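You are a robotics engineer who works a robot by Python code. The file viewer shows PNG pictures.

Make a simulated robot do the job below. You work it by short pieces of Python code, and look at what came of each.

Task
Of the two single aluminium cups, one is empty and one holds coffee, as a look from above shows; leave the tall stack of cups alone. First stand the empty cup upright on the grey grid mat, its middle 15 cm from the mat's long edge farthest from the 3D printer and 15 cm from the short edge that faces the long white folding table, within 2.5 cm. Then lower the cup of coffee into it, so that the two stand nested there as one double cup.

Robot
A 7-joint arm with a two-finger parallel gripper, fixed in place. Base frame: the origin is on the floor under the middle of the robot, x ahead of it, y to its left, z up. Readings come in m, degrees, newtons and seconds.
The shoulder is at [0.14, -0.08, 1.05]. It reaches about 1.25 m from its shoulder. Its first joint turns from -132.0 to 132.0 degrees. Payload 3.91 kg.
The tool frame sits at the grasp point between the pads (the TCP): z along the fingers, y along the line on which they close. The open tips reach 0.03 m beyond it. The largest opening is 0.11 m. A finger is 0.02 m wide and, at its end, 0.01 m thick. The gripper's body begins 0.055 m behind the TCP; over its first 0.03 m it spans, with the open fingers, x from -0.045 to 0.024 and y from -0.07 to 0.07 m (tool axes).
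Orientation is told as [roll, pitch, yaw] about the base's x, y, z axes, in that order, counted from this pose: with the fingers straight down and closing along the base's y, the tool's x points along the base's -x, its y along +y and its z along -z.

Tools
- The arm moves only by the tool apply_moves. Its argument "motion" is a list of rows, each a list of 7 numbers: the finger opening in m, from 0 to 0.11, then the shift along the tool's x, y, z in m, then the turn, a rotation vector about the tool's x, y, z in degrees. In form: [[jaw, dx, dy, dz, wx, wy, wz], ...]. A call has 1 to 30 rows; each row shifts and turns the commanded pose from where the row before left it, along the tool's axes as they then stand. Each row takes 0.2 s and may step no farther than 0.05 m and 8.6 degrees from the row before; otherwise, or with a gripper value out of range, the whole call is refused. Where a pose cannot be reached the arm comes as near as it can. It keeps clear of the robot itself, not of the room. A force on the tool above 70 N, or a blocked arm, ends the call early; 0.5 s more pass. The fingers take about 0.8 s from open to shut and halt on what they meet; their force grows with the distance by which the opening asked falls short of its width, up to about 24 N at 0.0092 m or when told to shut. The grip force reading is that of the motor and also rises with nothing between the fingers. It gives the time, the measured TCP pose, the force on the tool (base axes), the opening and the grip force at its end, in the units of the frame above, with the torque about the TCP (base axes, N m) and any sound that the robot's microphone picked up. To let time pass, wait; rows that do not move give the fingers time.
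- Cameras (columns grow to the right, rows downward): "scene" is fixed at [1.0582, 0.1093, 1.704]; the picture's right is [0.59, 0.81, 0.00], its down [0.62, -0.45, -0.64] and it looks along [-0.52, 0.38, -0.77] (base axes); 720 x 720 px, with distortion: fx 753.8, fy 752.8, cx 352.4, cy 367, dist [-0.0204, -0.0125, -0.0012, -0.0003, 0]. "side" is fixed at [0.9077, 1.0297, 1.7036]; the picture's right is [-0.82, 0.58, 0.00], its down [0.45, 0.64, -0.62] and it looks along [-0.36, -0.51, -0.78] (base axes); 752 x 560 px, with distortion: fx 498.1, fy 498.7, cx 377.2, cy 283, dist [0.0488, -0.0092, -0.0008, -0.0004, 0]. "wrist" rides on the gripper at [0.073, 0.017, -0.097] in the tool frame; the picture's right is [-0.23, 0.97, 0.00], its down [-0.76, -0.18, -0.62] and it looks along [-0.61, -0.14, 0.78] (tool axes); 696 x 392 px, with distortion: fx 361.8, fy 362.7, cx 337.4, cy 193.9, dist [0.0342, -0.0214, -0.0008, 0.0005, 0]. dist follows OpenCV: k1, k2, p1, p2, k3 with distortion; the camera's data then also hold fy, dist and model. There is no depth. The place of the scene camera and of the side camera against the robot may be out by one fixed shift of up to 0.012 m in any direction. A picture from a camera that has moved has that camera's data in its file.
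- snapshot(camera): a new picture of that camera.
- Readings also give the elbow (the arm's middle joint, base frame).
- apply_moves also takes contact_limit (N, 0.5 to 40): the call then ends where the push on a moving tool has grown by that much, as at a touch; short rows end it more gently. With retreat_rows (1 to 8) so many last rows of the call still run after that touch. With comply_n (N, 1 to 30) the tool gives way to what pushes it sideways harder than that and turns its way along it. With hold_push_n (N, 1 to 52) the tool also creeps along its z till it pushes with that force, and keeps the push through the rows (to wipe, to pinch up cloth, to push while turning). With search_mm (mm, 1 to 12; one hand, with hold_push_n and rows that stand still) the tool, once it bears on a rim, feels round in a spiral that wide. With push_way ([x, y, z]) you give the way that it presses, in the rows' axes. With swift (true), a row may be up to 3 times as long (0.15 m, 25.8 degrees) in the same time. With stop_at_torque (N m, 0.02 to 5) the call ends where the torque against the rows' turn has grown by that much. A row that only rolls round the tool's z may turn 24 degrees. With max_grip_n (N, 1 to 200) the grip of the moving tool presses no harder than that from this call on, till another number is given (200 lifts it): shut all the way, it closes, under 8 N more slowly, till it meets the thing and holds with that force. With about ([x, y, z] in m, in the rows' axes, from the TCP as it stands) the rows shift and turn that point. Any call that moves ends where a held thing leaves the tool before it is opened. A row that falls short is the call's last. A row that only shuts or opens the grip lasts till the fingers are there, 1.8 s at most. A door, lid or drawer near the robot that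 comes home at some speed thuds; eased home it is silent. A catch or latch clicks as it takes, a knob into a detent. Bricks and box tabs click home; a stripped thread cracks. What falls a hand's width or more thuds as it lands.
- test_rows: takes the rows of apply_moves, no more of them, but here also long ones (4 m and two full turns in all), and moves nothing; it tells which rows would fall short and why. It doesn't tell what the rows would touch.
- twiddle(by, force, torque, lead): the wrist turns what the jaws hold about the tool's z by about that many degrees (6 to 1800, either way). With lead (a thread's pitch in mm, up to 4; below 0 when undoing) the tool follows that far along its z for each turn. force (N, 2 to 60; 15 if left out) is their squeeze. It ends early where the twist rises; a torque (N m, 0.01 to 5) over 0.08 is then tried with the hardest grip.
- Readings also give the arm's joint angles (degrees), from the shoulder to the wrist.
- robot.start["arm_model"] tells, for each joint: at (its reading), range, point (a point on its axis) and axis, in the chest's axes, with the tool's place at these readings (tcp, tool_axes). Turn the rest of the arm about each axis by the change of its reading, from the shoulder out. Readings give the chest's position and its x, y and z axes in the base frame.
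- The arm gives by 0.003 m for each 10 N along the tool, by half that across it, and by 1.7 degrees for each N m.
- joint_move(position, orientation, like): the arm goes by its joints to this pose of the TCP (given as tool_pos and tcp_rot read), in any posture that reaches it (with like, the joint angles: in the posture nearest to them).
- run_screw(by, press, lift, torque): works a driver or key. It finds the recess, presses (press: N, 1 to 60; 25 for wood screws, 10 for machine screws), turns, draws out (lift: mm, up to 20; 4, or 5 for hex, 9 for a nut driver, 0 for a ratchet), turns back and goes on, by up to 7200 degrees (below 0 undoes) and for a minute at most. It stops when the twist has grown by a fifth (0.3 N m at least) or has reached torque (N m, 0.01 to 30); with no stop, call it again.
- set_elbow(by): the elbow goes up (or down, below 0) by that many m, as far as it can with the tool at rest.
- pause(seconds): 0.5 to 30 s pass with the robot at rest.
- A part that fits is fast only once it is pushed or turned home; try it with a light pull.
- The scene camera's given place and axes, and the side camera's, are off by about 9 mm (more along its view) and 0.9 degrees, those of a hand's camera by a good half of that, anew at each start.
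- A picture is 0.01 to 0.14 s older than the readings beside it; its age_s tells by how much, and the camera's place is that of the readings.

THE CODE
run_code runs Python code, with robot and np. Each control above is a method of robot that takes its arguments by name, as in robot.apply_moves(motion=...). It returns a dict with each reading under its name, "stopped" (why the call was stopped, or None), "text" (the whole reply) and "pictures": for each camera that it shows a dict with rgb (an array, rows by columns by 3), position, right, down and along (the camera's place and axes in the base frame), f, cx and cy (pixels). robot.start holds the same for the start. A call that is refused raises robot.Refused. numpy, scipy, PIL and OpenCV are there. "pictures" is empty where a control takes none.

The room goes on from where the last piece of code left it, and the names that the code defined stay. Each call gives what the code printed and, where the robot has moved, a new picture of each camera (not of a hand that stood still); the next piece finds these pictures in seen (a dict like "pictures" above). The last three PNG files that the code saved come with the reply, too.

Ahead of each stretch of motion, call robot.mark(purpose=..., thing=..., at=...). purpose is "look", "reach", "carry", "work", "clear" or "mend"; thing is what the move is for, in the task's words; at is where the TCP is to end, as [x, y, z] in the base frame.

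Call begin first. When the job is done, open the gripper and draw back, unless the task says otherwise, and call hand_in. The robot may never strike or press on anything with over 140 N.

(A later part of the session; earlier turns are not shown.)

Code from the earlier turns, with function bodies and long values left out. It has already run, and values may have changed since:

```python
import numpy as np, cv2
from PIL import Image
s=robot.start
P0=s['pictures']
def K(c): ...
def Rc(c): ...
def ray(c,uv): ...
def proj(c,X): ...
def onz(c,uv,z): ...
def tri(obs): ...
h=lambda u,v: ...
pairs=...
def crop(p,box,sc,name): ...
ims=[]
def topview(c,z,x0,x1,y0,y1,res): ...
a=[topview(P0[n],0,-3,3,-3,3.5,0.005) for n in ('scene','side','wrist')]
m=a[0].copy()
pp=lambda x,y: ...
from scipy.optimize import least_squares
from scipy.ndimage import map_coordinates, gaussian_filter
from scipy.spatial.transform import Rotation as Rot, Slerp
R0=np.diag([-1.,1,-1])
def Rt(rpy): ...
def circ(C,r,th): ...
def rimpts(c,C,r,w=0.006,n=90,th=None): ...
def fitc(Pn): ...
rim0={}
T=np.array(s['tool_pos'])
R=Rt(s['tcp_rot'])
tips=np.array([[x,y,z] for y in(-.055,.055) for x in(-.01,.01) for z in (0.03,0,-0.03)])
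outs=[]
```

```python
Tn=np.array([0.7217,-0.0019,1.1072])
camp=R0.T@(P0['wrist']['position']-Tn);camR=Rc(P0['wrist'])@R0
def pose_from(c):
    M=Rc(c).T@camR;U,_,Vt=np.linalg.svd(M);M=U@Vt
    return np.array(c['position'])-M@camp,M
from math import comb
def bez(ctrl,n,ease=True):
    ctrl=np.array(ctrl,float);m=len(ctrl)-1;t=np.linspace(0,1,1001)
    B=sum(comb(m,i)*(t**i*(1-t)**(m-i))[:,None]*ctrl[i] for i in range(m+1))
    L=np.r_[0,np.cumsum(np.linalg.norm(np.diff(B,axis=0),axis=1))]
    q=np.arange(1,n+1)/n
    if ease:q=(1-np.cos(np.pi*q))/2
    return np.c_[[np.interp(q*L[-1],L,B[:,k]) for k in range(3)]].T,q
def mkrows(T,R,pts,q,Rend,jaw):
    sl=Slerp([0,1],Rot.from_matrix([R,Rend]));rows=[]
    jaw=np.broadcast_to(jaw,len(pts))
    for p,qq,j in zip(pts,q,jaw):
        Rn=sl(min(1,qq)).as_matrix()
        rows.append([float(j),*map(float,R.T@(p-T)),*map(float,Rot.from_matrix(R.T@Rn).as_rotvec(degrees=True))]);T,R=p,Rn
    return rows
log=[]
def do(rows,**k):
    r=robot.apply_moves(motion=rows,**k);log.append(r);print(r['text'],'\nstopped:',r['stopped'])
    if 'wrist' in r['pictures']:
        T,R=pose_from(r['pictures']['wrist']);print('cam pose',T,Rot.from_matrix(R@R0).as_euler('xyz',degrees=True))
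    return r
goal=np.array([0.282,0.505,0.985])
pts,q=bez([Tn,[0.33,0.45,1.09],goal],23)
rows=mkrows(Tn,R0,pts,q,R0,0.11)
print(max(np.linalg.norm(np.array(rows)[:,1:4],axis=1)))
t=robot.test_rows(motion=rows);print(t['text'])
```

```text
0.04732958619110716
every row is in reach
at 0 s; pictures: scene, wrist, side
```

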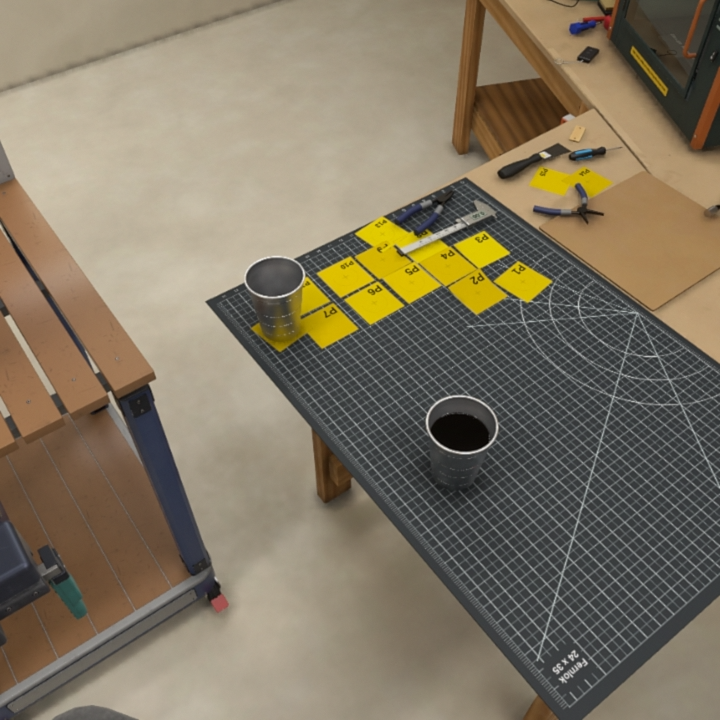

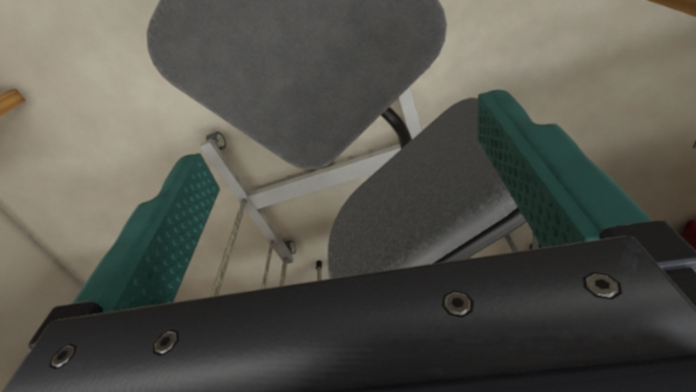

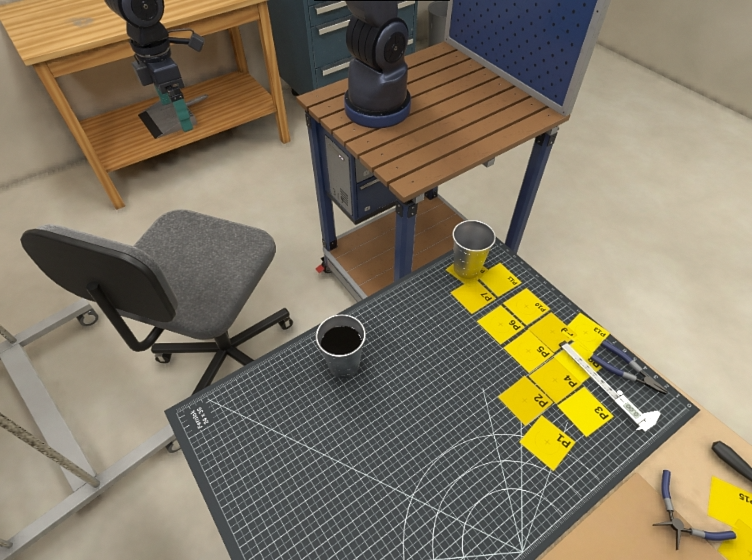

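```python
robot.mark(purpose='reach',thing='the empty cup',at=[0.282,0.505,0.90])
r=do(rows)
P1=r['pictures'];print(list(P1))
crop(P1['wrist'],(0,0,696,392),2,'a.png')
```

```text
time: 5.1
tool_pos: [0.2822, 0.5049, 0.9826]
tcp_rot: [0.1, 0.0, -0.1]
force: [-0.1, -0.9, -0.8]
torque: [-0.03, 0.01, 0.02]
width: 0.1099
gripper_force: 0.0
joint angles: [-57.0, 23.2, 23.1, 117.2, -13.3, 42.1, 88.4]
elbow: [0.2603, 0.1408, 1.5282]
joints allow a turn about the tool's z of: [140.0, -310.0]
chest position: [0.1397, 0.0001, 1.0503]
chest axes: [[1.0, -0.0002, 0.0], [0.0002, 1.0, 0.0], [0.0, 0.0, 1.0]] 
stopped: None
[]
Traceback (most recent call last):
  File "code6", line 5, in <module>
    crop(P1['wrist'],(0,0,696,392),2,'a.png')
         ~~^^^^^^^^^
KeyError: 'wrist'
at 5 s; pictures: scene, wrist, side
```

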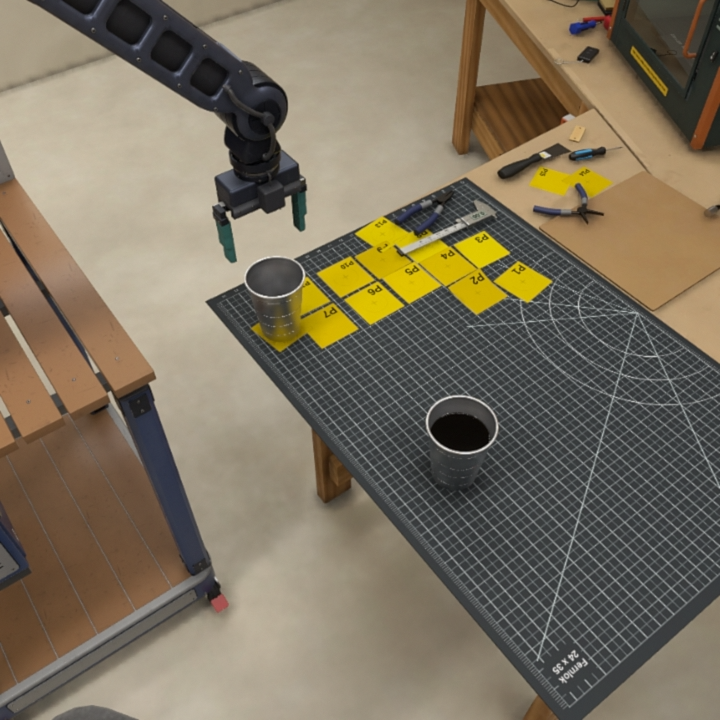

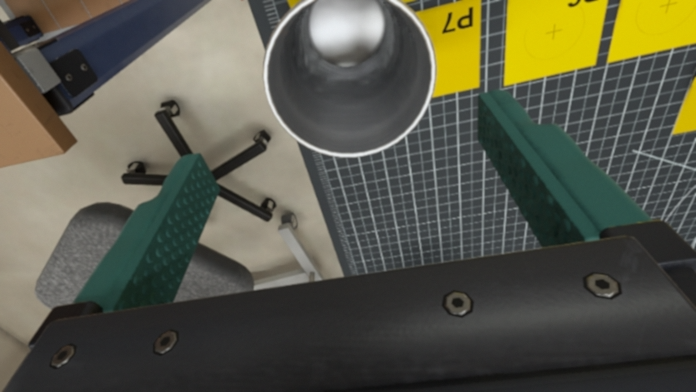

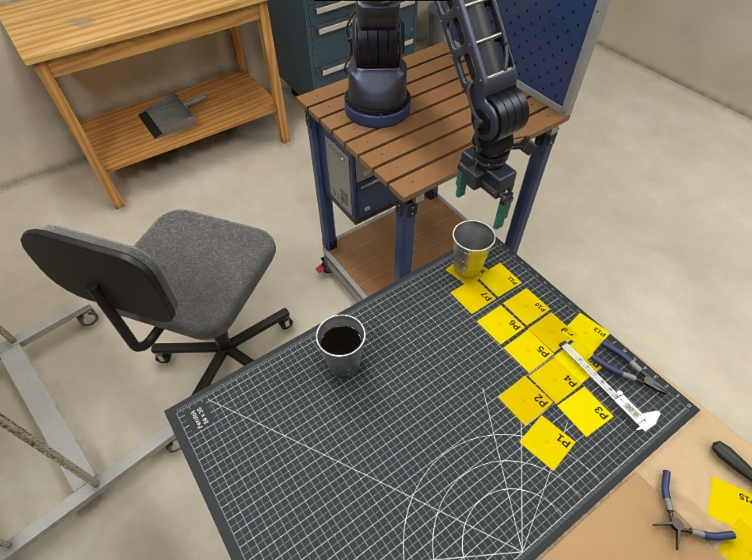

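```python
P1=dict(seen);c=P1['wrist']
T1,R1=pose_from(c);print(T1,Rot.from_matrix(R1@R0).as_euler('xyz',degrees=True))
def rimfit(c,Cc,r,th,w=0.004):
    Cc=list(Cc)
    for it in range(4):
        u,v=rimpts(c,Cc,r,w,th=th);ok=(u[:,1]>3)&(u[:,1]<c['rgb'].shape[0]-3);u=u[ok]
        p,e=fitc(onz(c,u,Cc[2]));Cc=[p[0],p[1],Cc[2]];r=p[2];w=max(0.002,w*.7)
    return u,p,e
p,_=fitc(onz(c,[(265,75),(435,70),(352,155),(300,8)],0.895))
u1,p,e=rimfit(c,[p[0],p[1],0.895],p[2],np.radians(np.arange(-140,140,3)))
for z in (0.885,0.89,0.895,0.9,0.905): print(z,*fitc(onz(c,u1,z)))
Image.fromarray(topview(c,0.778,0.25,0.7,0.38,0.85,0.0004)).save('a.png')
outs=[]
for n,sc,box in (('scene',7,(205,165,315,275)),('side',7,(425,130,535,240))):
    im=np.array(Image.fromarray(P1[n]['rgb']).crop(box).resize(((box[2]-box[0])*sc,(box[3]-box[1])*sc),Image.BICUBIC))
    for u in proj(P1[n],T1+tips@R1.T): cv2.circle(im,tuple(int(q) for q in ((u-box[:2]+.5)*sc)),3,(255,0,0),-1)
    outs.append(im)
Image.fromarray(np.hstack(outs)).save('b.png')
crop(c,(240,0,696,280),3,'c.png')
```

```text
[0.2835 0.5059 0.9842] [-0.0837  0.0093 -0.1449]
0.885 [0.288  0.5112 0.0461] 7.11849102507725e-05
0.89 [0.286  0.5115 0.0449] 6.937744244262661e-05
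0.895 [0.284  0.5118 0.0437] 6.756944259229264e-05
0.9 [0.2821 0.5121 0.0426] 6.576091879859775e-05
0.905 [0.2801 0.5124 0.0414] 6.395180857640681e-05
at 5 s; pictures: a.png, b.png, c.png
```

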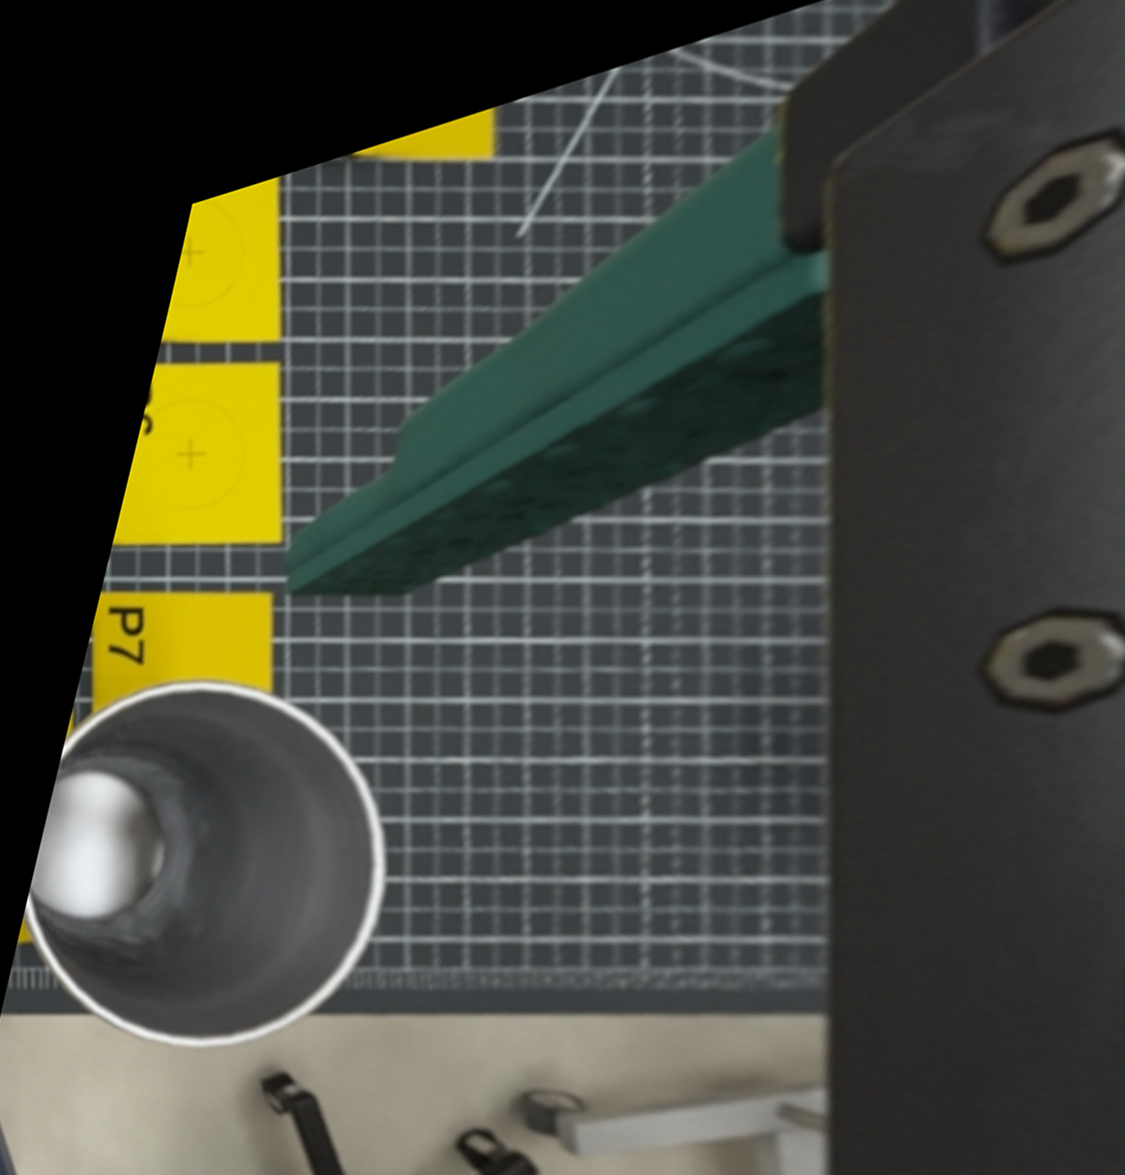

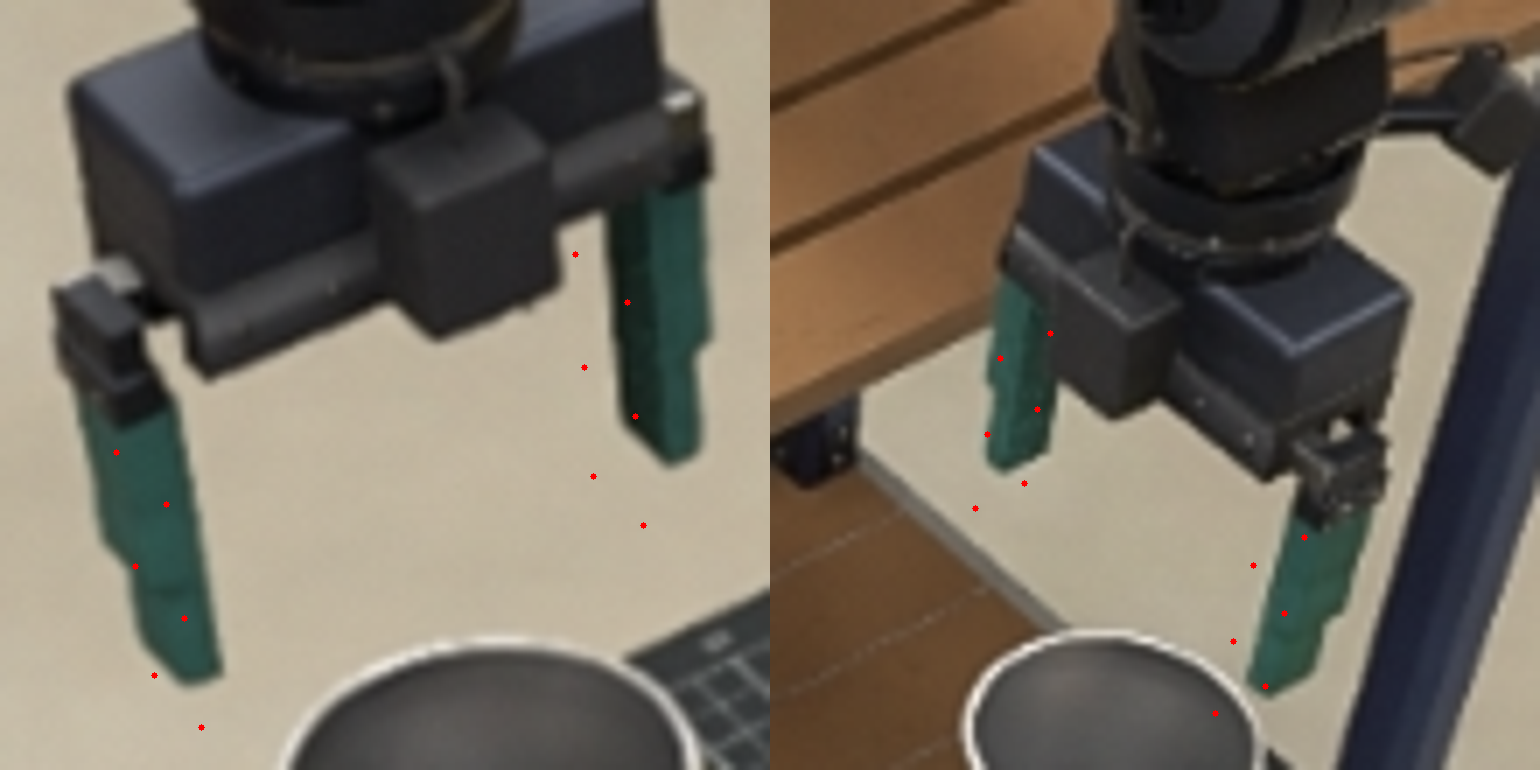

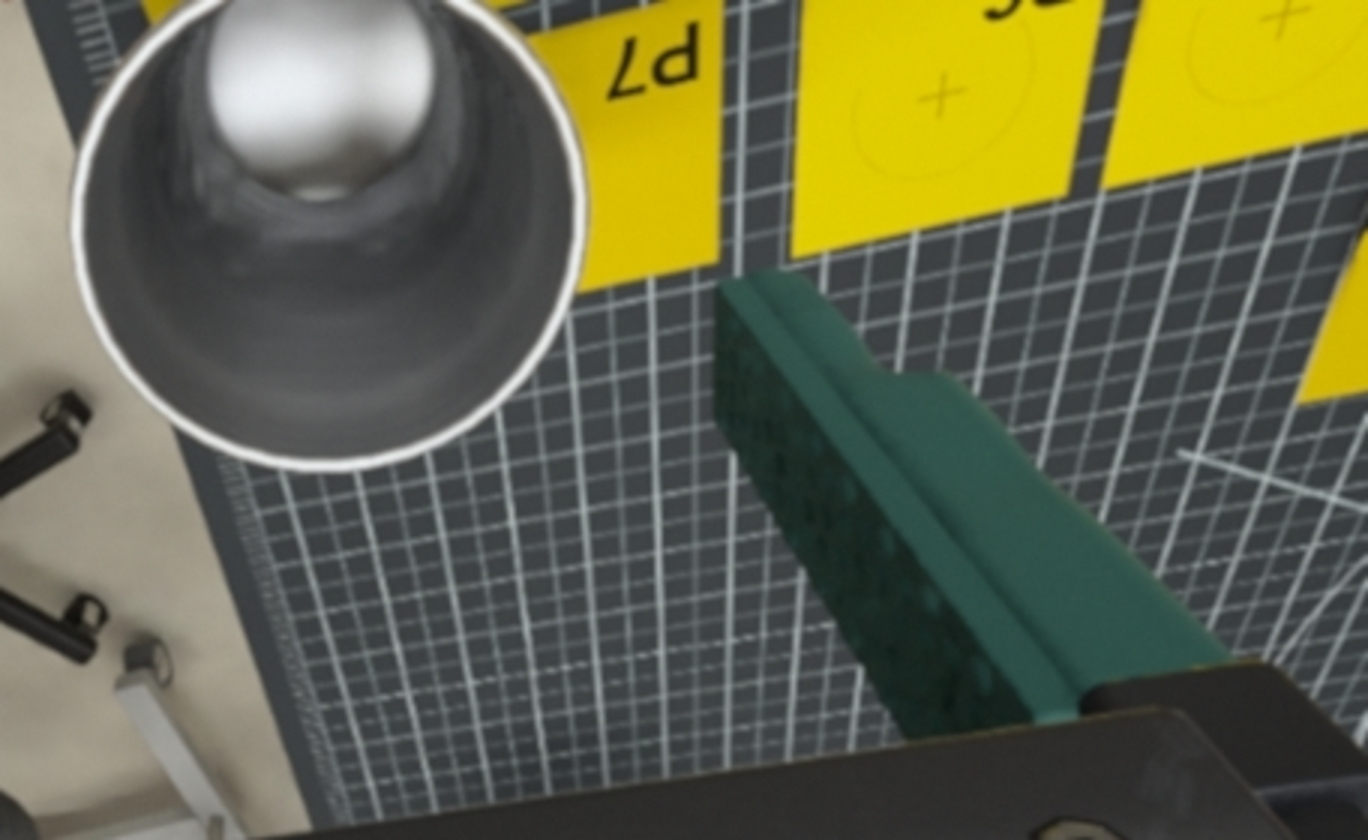

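```python
g=np.array([0.2883,0.5112,0.897])
pts,q=bez([T1,[g[0],g[1],0.965],[g[0],g[1],0.94],g],8)
robot.mark(purpose='reach',thing='the empty cup',at=g.tolist())
r=do(mkrows(T1,R0,pts,q,R0,0.11))
```

```text
time: 7.1
tool_pos: [0.2865, 0.51, 0.898]
tcp_rot: [0.1, 0.0, 0.0]
force: [0.6, -0.3, 0.1]
torque: [-0.01, -0.01, -0.03]
width: 0.1099
gripper_force: 0.0
joint angles: [-60.2, 30.6, 19.2, 118.3, -17.5, 33.8, 91.6]
elbow: [0.2803, 0.1957, 1.492]
joints allow a turn about the tool's z of: [150.0, -310.0]
chest position: [0.1397, 0.0001, 1.0503]
chest axes: [[1.0, -0.0002, 0.0], [0.0002, 1.0, 0.0], [0.0, 0.0, 1.0]] 
stopped: None
at 7 s; pictures: scene, wrist, side
```

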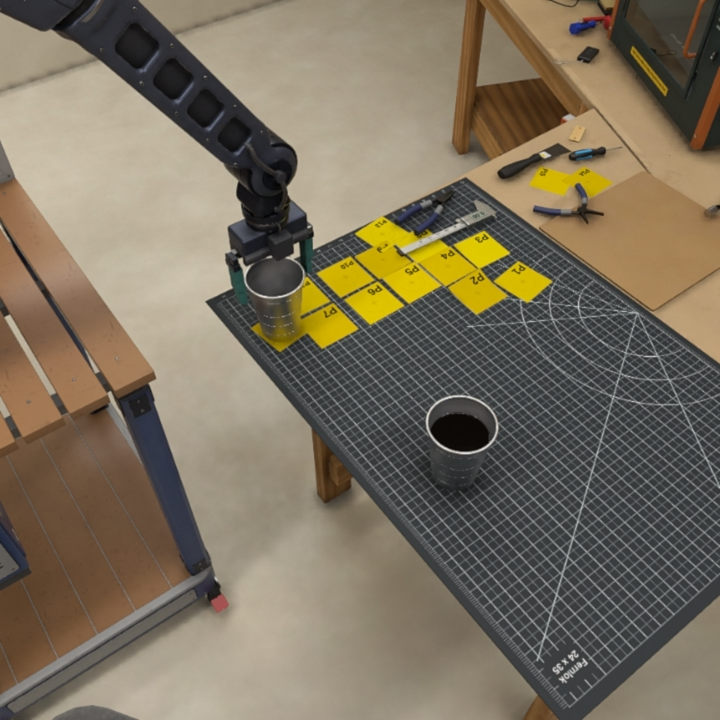

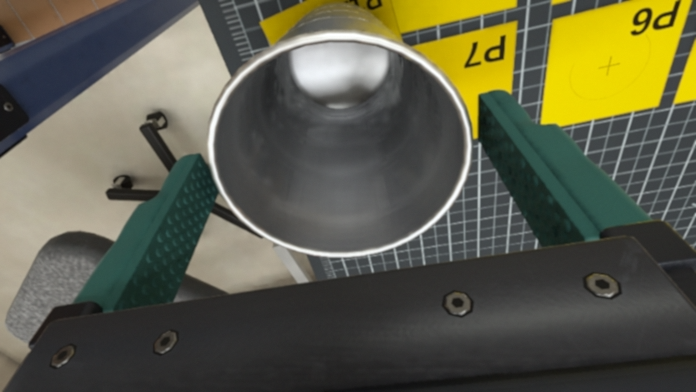

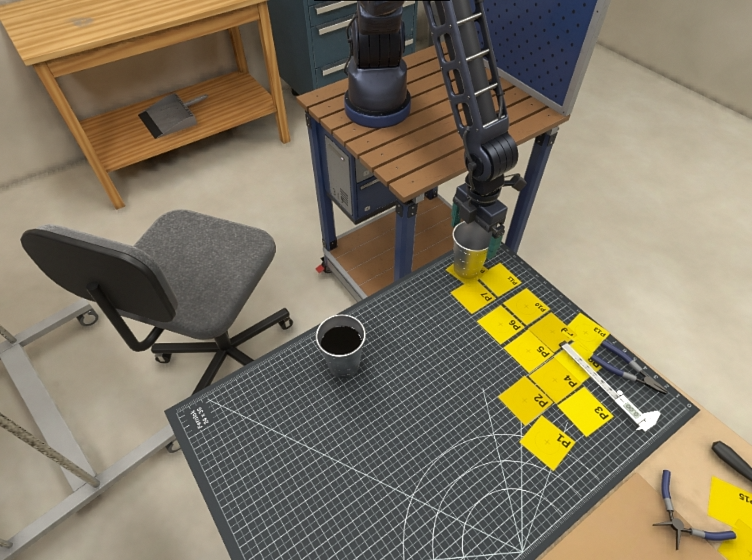

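```python
P2=dict(seen);c=P2['wrist']
T2,R2=pose_from(c);print(T2,Rot.from_matrix(R2@R0).as_euler('xyz',degrees=True))
p,_=fitc(onz(c,[(211,150),(470,145),(340,254),(335,37)],0.885))
u2,p,e=rimfit(c,[p[0],p[1],0.885],p[2],np.radians(np.arange(-180,180,3)),0.002)
for z in (0.88,0.883,0.885,0.887,0.89): print(z,*fitc(onz(c,u2,z)),fitc(onz(P1['wrist'],u1,z))[0])
print('P6',tri([(P1['wrist'],(240+941.5/3-.5,96.5/3-.5)),(c,(609.5,66))]))
for z in (0.765,):
    print(onz(P1['wrist'],[(240+941.5/3-.5,96.5/3-.5),(240+1286/3-.5,15.5/3-.5),(240+1180/3-.5,453/3-.5)],z),onz(c,(609.5,66),z))
Image.fromarray(np.hstack([topview(cc,0.765,0.25,0.6,0.40,0.80,0.0005) for cc in (P1['wrist'],c)])).save('a.png')
crop(c,(160,0,540,280),4,'c.png')
```

```text
[0.2865 0.5116 0.8972] [-0.043   0.0262 -0.0241]
0.88 [0.2902 0.5115 0.0478] 7.863541718701808e-05 [0.29   0.5108 0.0473]
0.883 [0.2882 0.5119 0.0466] 7.641609609904121e-05 [0.2888 0.511  0.0466]
0.885 [0.2868 0.5122 0.0457] 7.499706591520411e-05 [0.288  0.5112 0.0461]
0.887 [0.2855 0.5125 0.0449] 7.370862922763399e-05 [0.2872 0.5113 0.0456]
0.89 [0.2834 0.513  0.0436] 7.177028385762715e-05 [0.286  0.5115 0.0449]
P6 (array([0.3313, 0.6757, 0.764 ]), [np.float64(0.0006911694999738017), np.float64(0.0006911694999738926)])
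[[0.3314 0.6748 0.765 ]
 [0.331  0.7593 0.765 ]
 [0.4689 0.7666 0.765 ]] [[0.3302 0.6755 0.765 ]]
at 7 s; pictures: a.png, c.png
```

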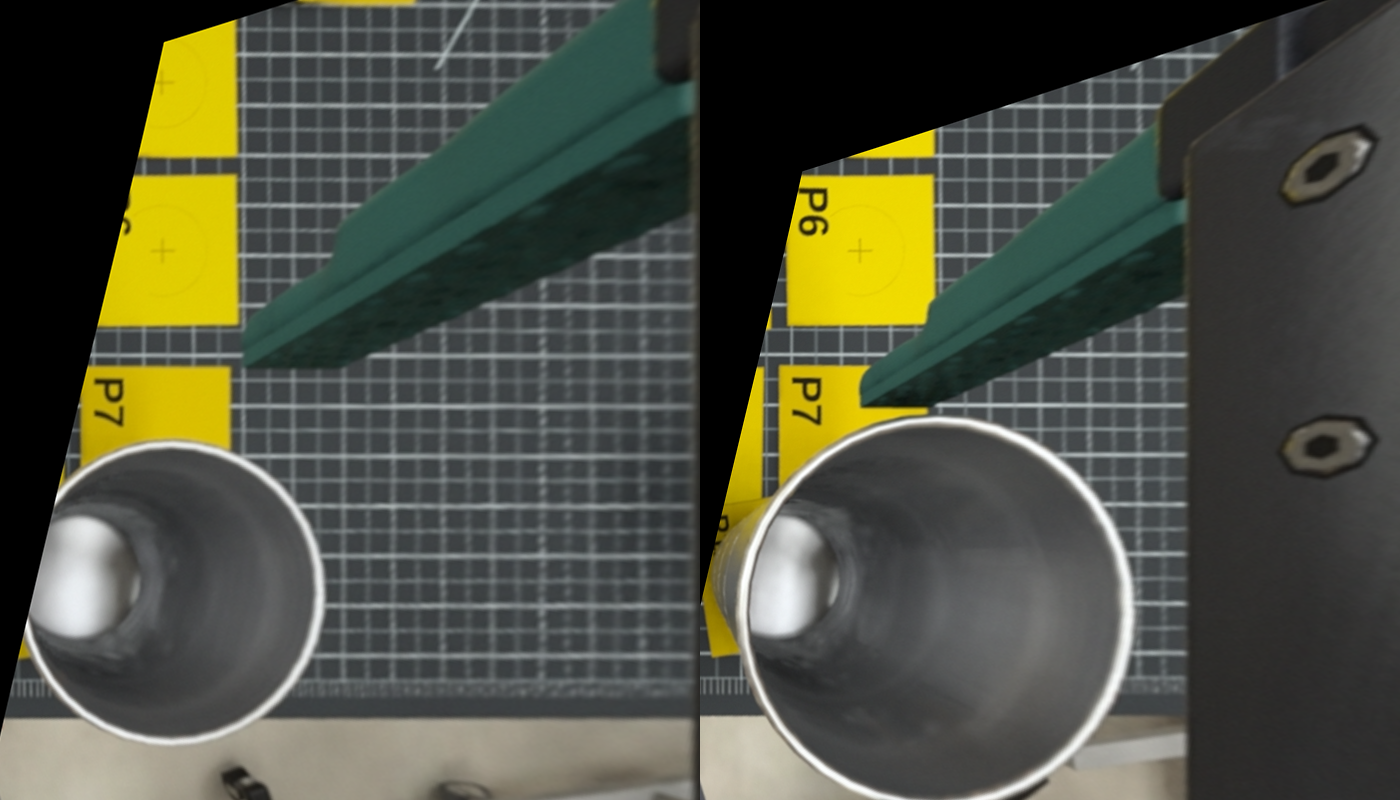

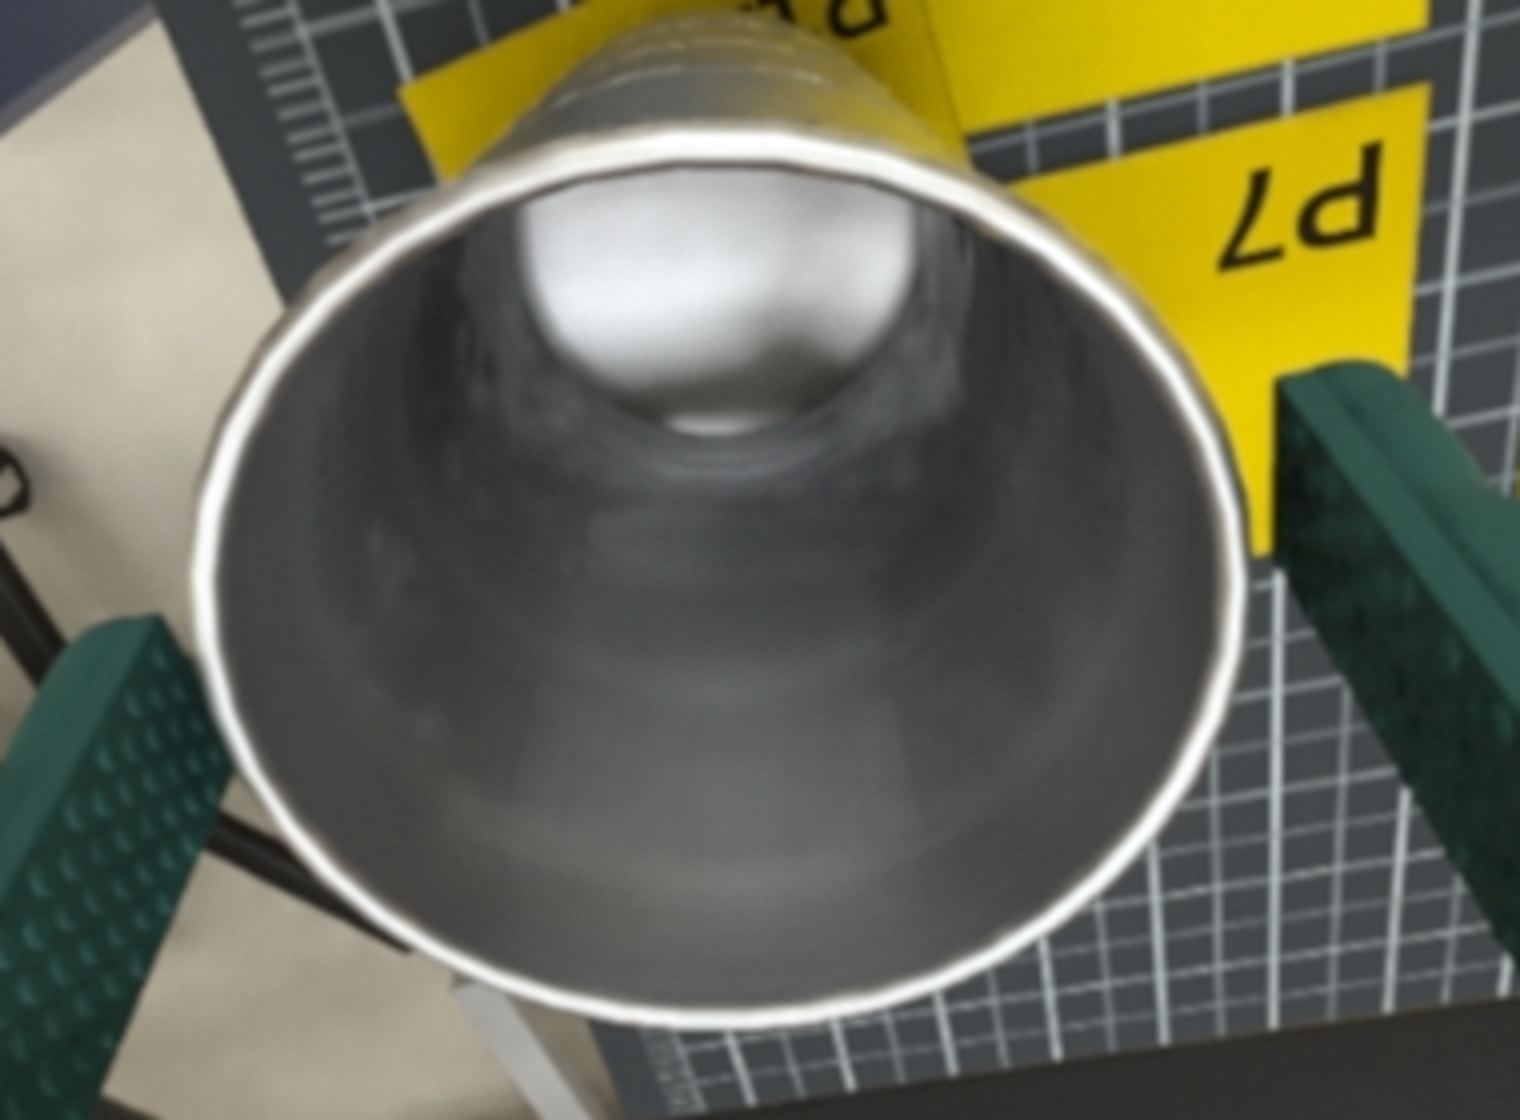

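```python
tg=np.array([0.8625,0.592,0.8972])
pts,q=bez([T2,T2+[0,0,0.16],[0.33,0.52,1.10],[0.62,0.57,1.09],[0.85,0.592,1.12],[tg[0],tg[1],1.08],[tg[0],tg[1],0.965]],30)
rows=mkrows(T2,R0,pts,q,R0,0.0)
print(max(np.linalg.norm(np.array(rows)[:,1:4],axis=1)))
near=np.hypot(pts[:,0]-0.671,pts[:,1]-0.56)<0.11
clear=(pts[near,2]-0.133-0.885).min();print('clearance',clear)
txt=robot.test_rows(motion=rows)['text'];print(txt)
assert clear>0.03 and 'every row' in txt
r=do([[0,0,0,0,0,0,0]],max_grip_n=7)
if 0.088<r['width']<0.099:
    robot.mark(purpose='carry',thing='the empty cup',at=tg.tolist())
    r=do(rows)
```

```text
0.04017907649135865
clearance 0.06853580159449768
every row is in reach
time: 9.3
tool_pos: [0.2866, 0.5101, 0.898]
tcp_rot: [0.1, 0.0, 0.0]
force: [-0.6, 0.5, 0.4]
mean force: [-0.1, 0.09, 0.04]
torque: [0.0, 0.02, 0.01]
width: 0.0906
gripper_force: 6.1
joint angles: [-60.2, 30.6, 19.2, 118.3, -17.5, 33.8, 91.6]
elbow: [0.2803, 0.1957, 1.492]
joints allow a turn about the tool's z of: [150.0, -310.0]
chest position: [0.1397, 0.0001, 1.0503]
chest axes: [[1.0, -0.0002, 0.0], [0.0002, 1.0, 0.0], [0.0, 0.0, 1.0]] 
stopped: None
time: 15.7
tool_pos: [0.8631, 0.5898, 0.9643]
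tcp_rot: [0.1, 0.0, 0.0]
force: [0.3, -0.3, -0.6]
torque: [-0.03, -0.03, -0.01]
width: 0.0902
gripper_force: 6.0
joint angles: [-37.0, 61.8, 15.7, 45.7, -14.4, 73.9, 48.7]
elbow: [0.5325, 0.2297, 1.2644]
joints allow a turn about the tool's z of: [140.0, -230.0]
chest position: [0.1398, 0.0001, 1.0503]
chest axes: [[1.0, -0.0002, -0.0001], [0.0002, 1.0, 0.0], [0.0001, 0.0, 1.0]] 
stopped: None
at 16 s; pictures: scene, wrist, side
```

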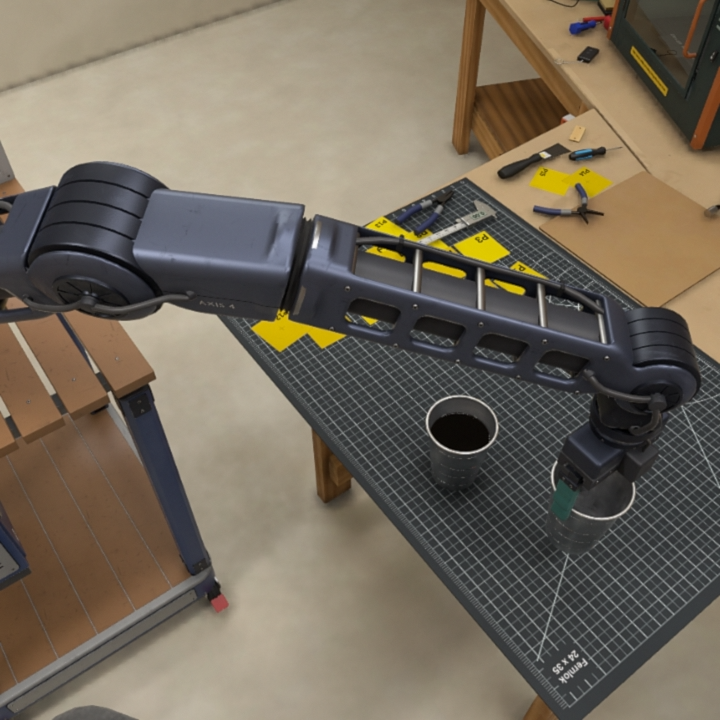

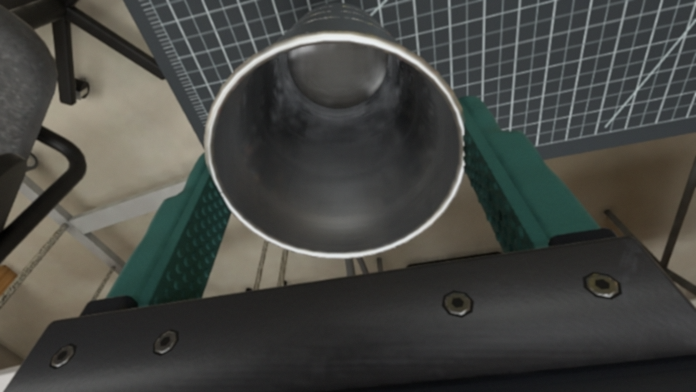

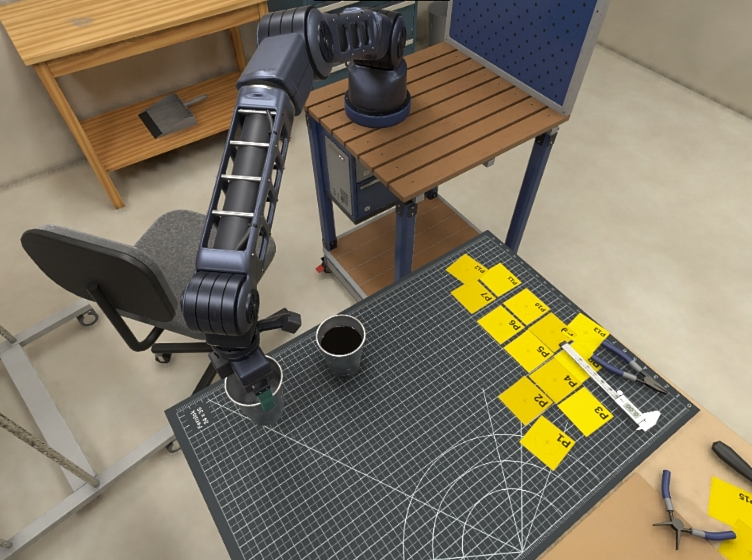

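```python
P3=dict(seen);c=P3['wrist']
T3,R3=pose_from(c);print(T3,Rot.from_matrix(R3@R0).as_euler('xyz',degrees=True))
def rim3d(c,u,C0,r=0.0466):
    d=ray(c,u);o=np.array(c['position'])
    def f(p):
        n=np.array([p[3],p[4],1.]);t=((p[:3]-o)@n)/(d@n);X=o+d*t[:,None]
        return np.linalg.norm(X-p[:3],axis=1)-r
    q=least_squares(f,[*C0,0,0],loss='soft_l1',f_scale=0.0002);return q.x[:3],np.degrees(q.x[3:]),np.median(abs(q.fun))
full=np.radians(np.arange(-180,180,3))
u3,p,e=rimfit(c,T3+[0.0015,0,-0.014],0.0466,full,0.002)
C,t,e=rim3d(c,u3,T3+[0,0,-0.014]);print('held',C,C-T3,t,e)
C_,t,e=rim3d(P2['wrist'],u2,T2+[0,0,-0.014]);print('before',C_-T2,t,e)
im=topview(c,0.764,0.8,1.1,0.40,0.90,0.0004)
for x in (1.014,): cv2.line(im,(int((x-.8)/.0004),0),(int((x-.8)/.0004),2000),(255,0,0),1)
for y in (0.442,): cv2.line(im,(0,int((.9-y)/.0004)),(2000,int((.9-y)/.0004)),(255,0,0),1)
Image.fromarray(im).save('a.png')
b=(255*(c['rgb']/255.)**0.6).astype('u1');Image.fromarray(b).resize((1740,980),Image.BICUBIC).save('b.png')
Image.fromarray(topview(dict(c,rgb=b),0,0.8,3,-1.5,2.5,0.004)).save('c.png')
```

```text
[0.8642 0.5917 0.9647] [-0.0013 -0.0521 -0.136 ]
held [0.8663 0.5905 0.9497] [ 0.002  -0.0013 -0.015 ] [-1.1226 -0.7875] 8.494982701795495e-05
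before [ 0.0017  0.0003 -0.0143] [-0.1635 -0.1514] 7.342020749079997e-05
at 16 s; pictures: a.png, b.png, c.png
```

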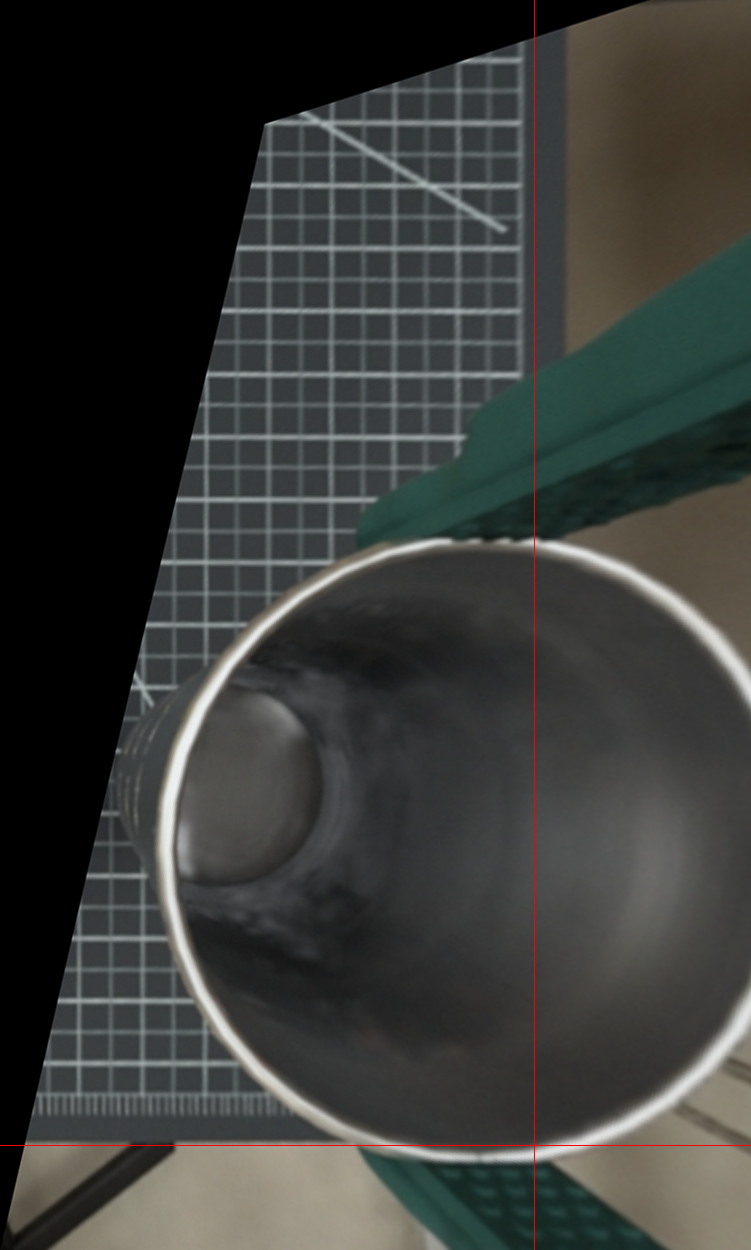

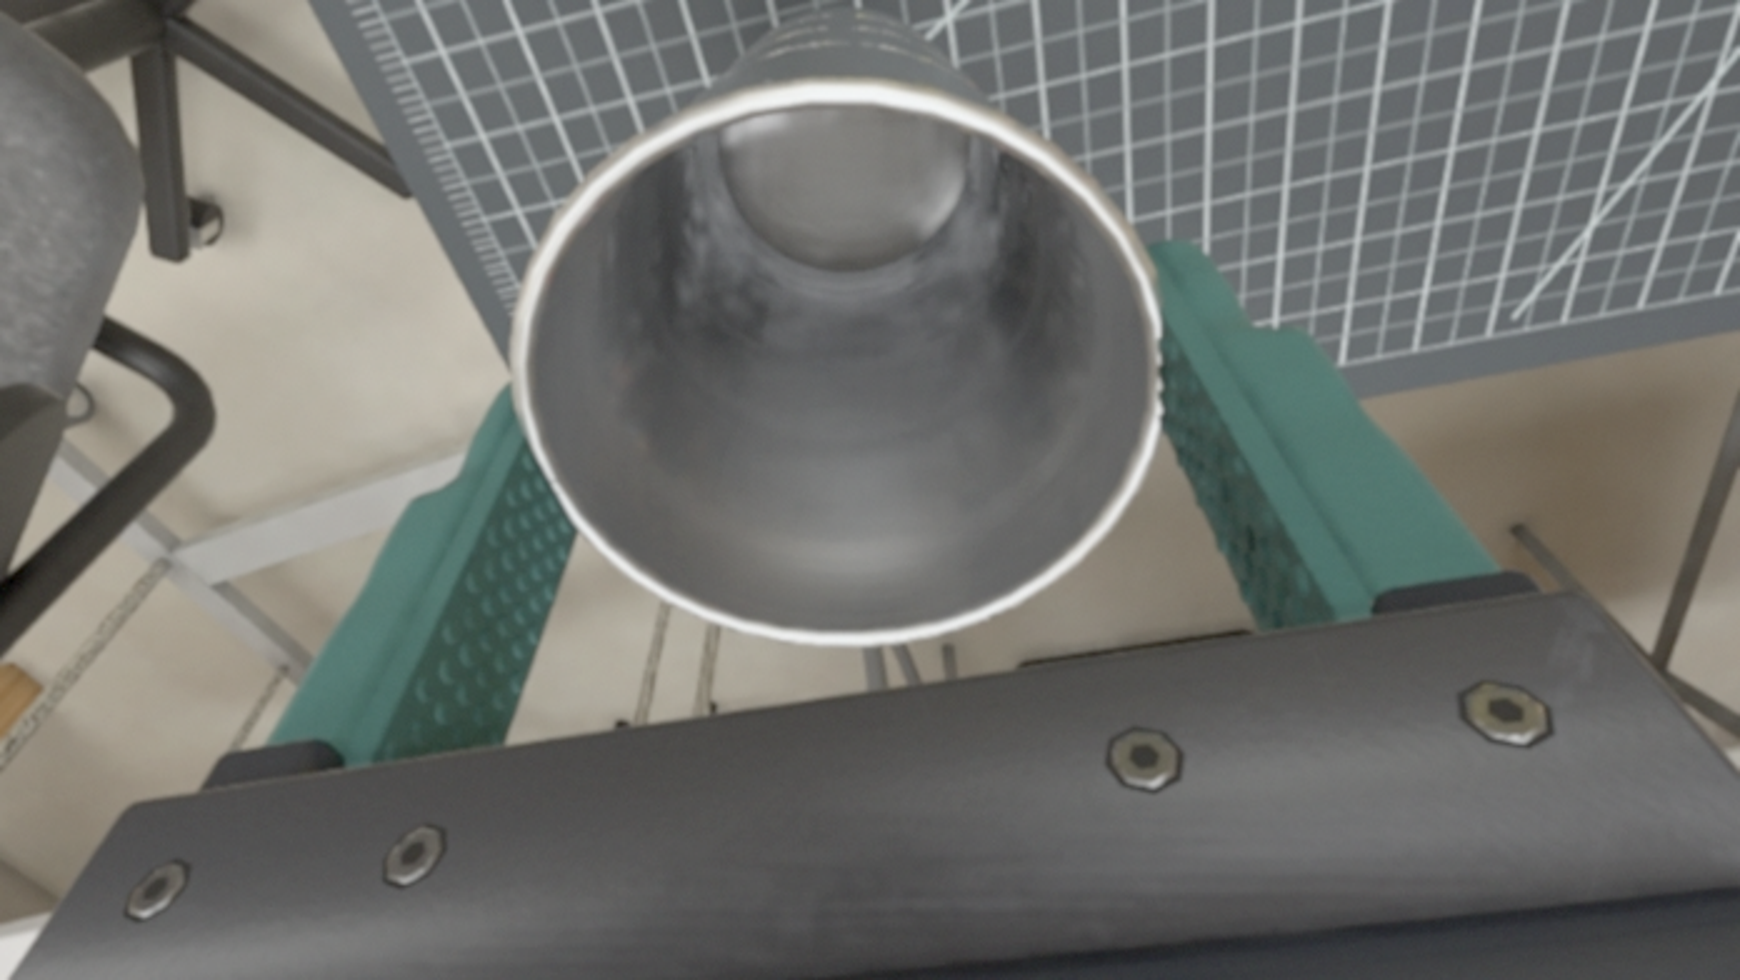

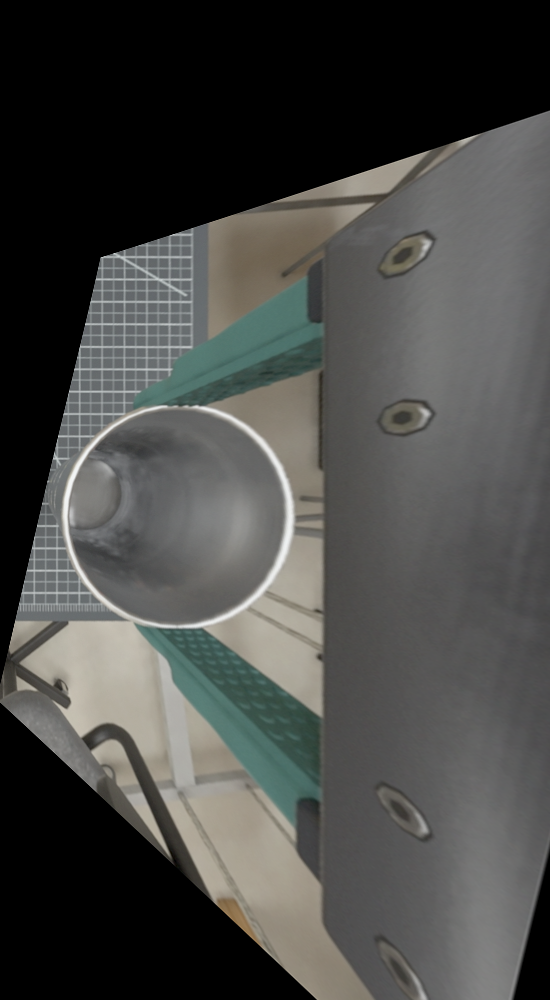

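```python
outs=[];boxes={'scene':(535,450,645,560),'side':(200,330,310,440)}
for n,box in boxes.items():
    outs.append(np.array(Image.fromarray(P3[n]['rgb']).crop(box).resize((770,770),Image.BICUBIC)))
Image.fromarray(np.hstack(outs)).save('a.png')
outs=[topview(P3[n],0.963,0.78,0.94,0.52,0.68,0.00025) for n in boxes]
Image.fromarray(np.hstack(outs)).save('b.png')
# major grid lines along x in each view
from scipy.signal import find_peaks
def lines_x(c,z,x0,x1,y0,y1):
    g=topview(c,z,x0,x1,y0,y1,0.0002).mean(2).mean(0);g=gaussian_filter(g,4)
    i,_=find_peaks(g,distance=100);return x0+i*0.0002
for n in ('scene','side'): print(n,lines_x(P0[n],0.784,0.372,1.01,0.70,0.75))
print('w1',lines_x(P1['wrist'],0.764,0.42,0.59,0.47,0.6))
print('w3',lines_x(P3['wrist'],0.764,0.90,1.02,0.76,0.80))
```

```text
scene [0.377  0.4016 0.4268 0.4514 0.4764 0.501  0.5258 0.5506 0.576  0.6006
 0.6256 0.6504 0.675  0.7004 0.7252 0.75   0.7748 0.7998 0.8246 0.8498
 0.8748 0.8996 0.9244 0.9492 0.9746 0.9992]
side [0.3948 0.4198 0.4446 0.4696 0.4942 0.5192 0.5438 0.5692 0.5938 0.6186
 0.6432 0.6678 0.6932 0.7178 0.7426 0.7672 0.7918 0.8164 0.8416 0.8662
 0.8908 0.9154 0.94   0.965  0.9894]
w1 [0.4222 0.4472 0.4722 0.497  0.522  0.5468 0.5722]
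w3 [0.9074 0.9324 0.9576 0.983  1.0078]
at 16 s; pictures: a.png, b.png
```

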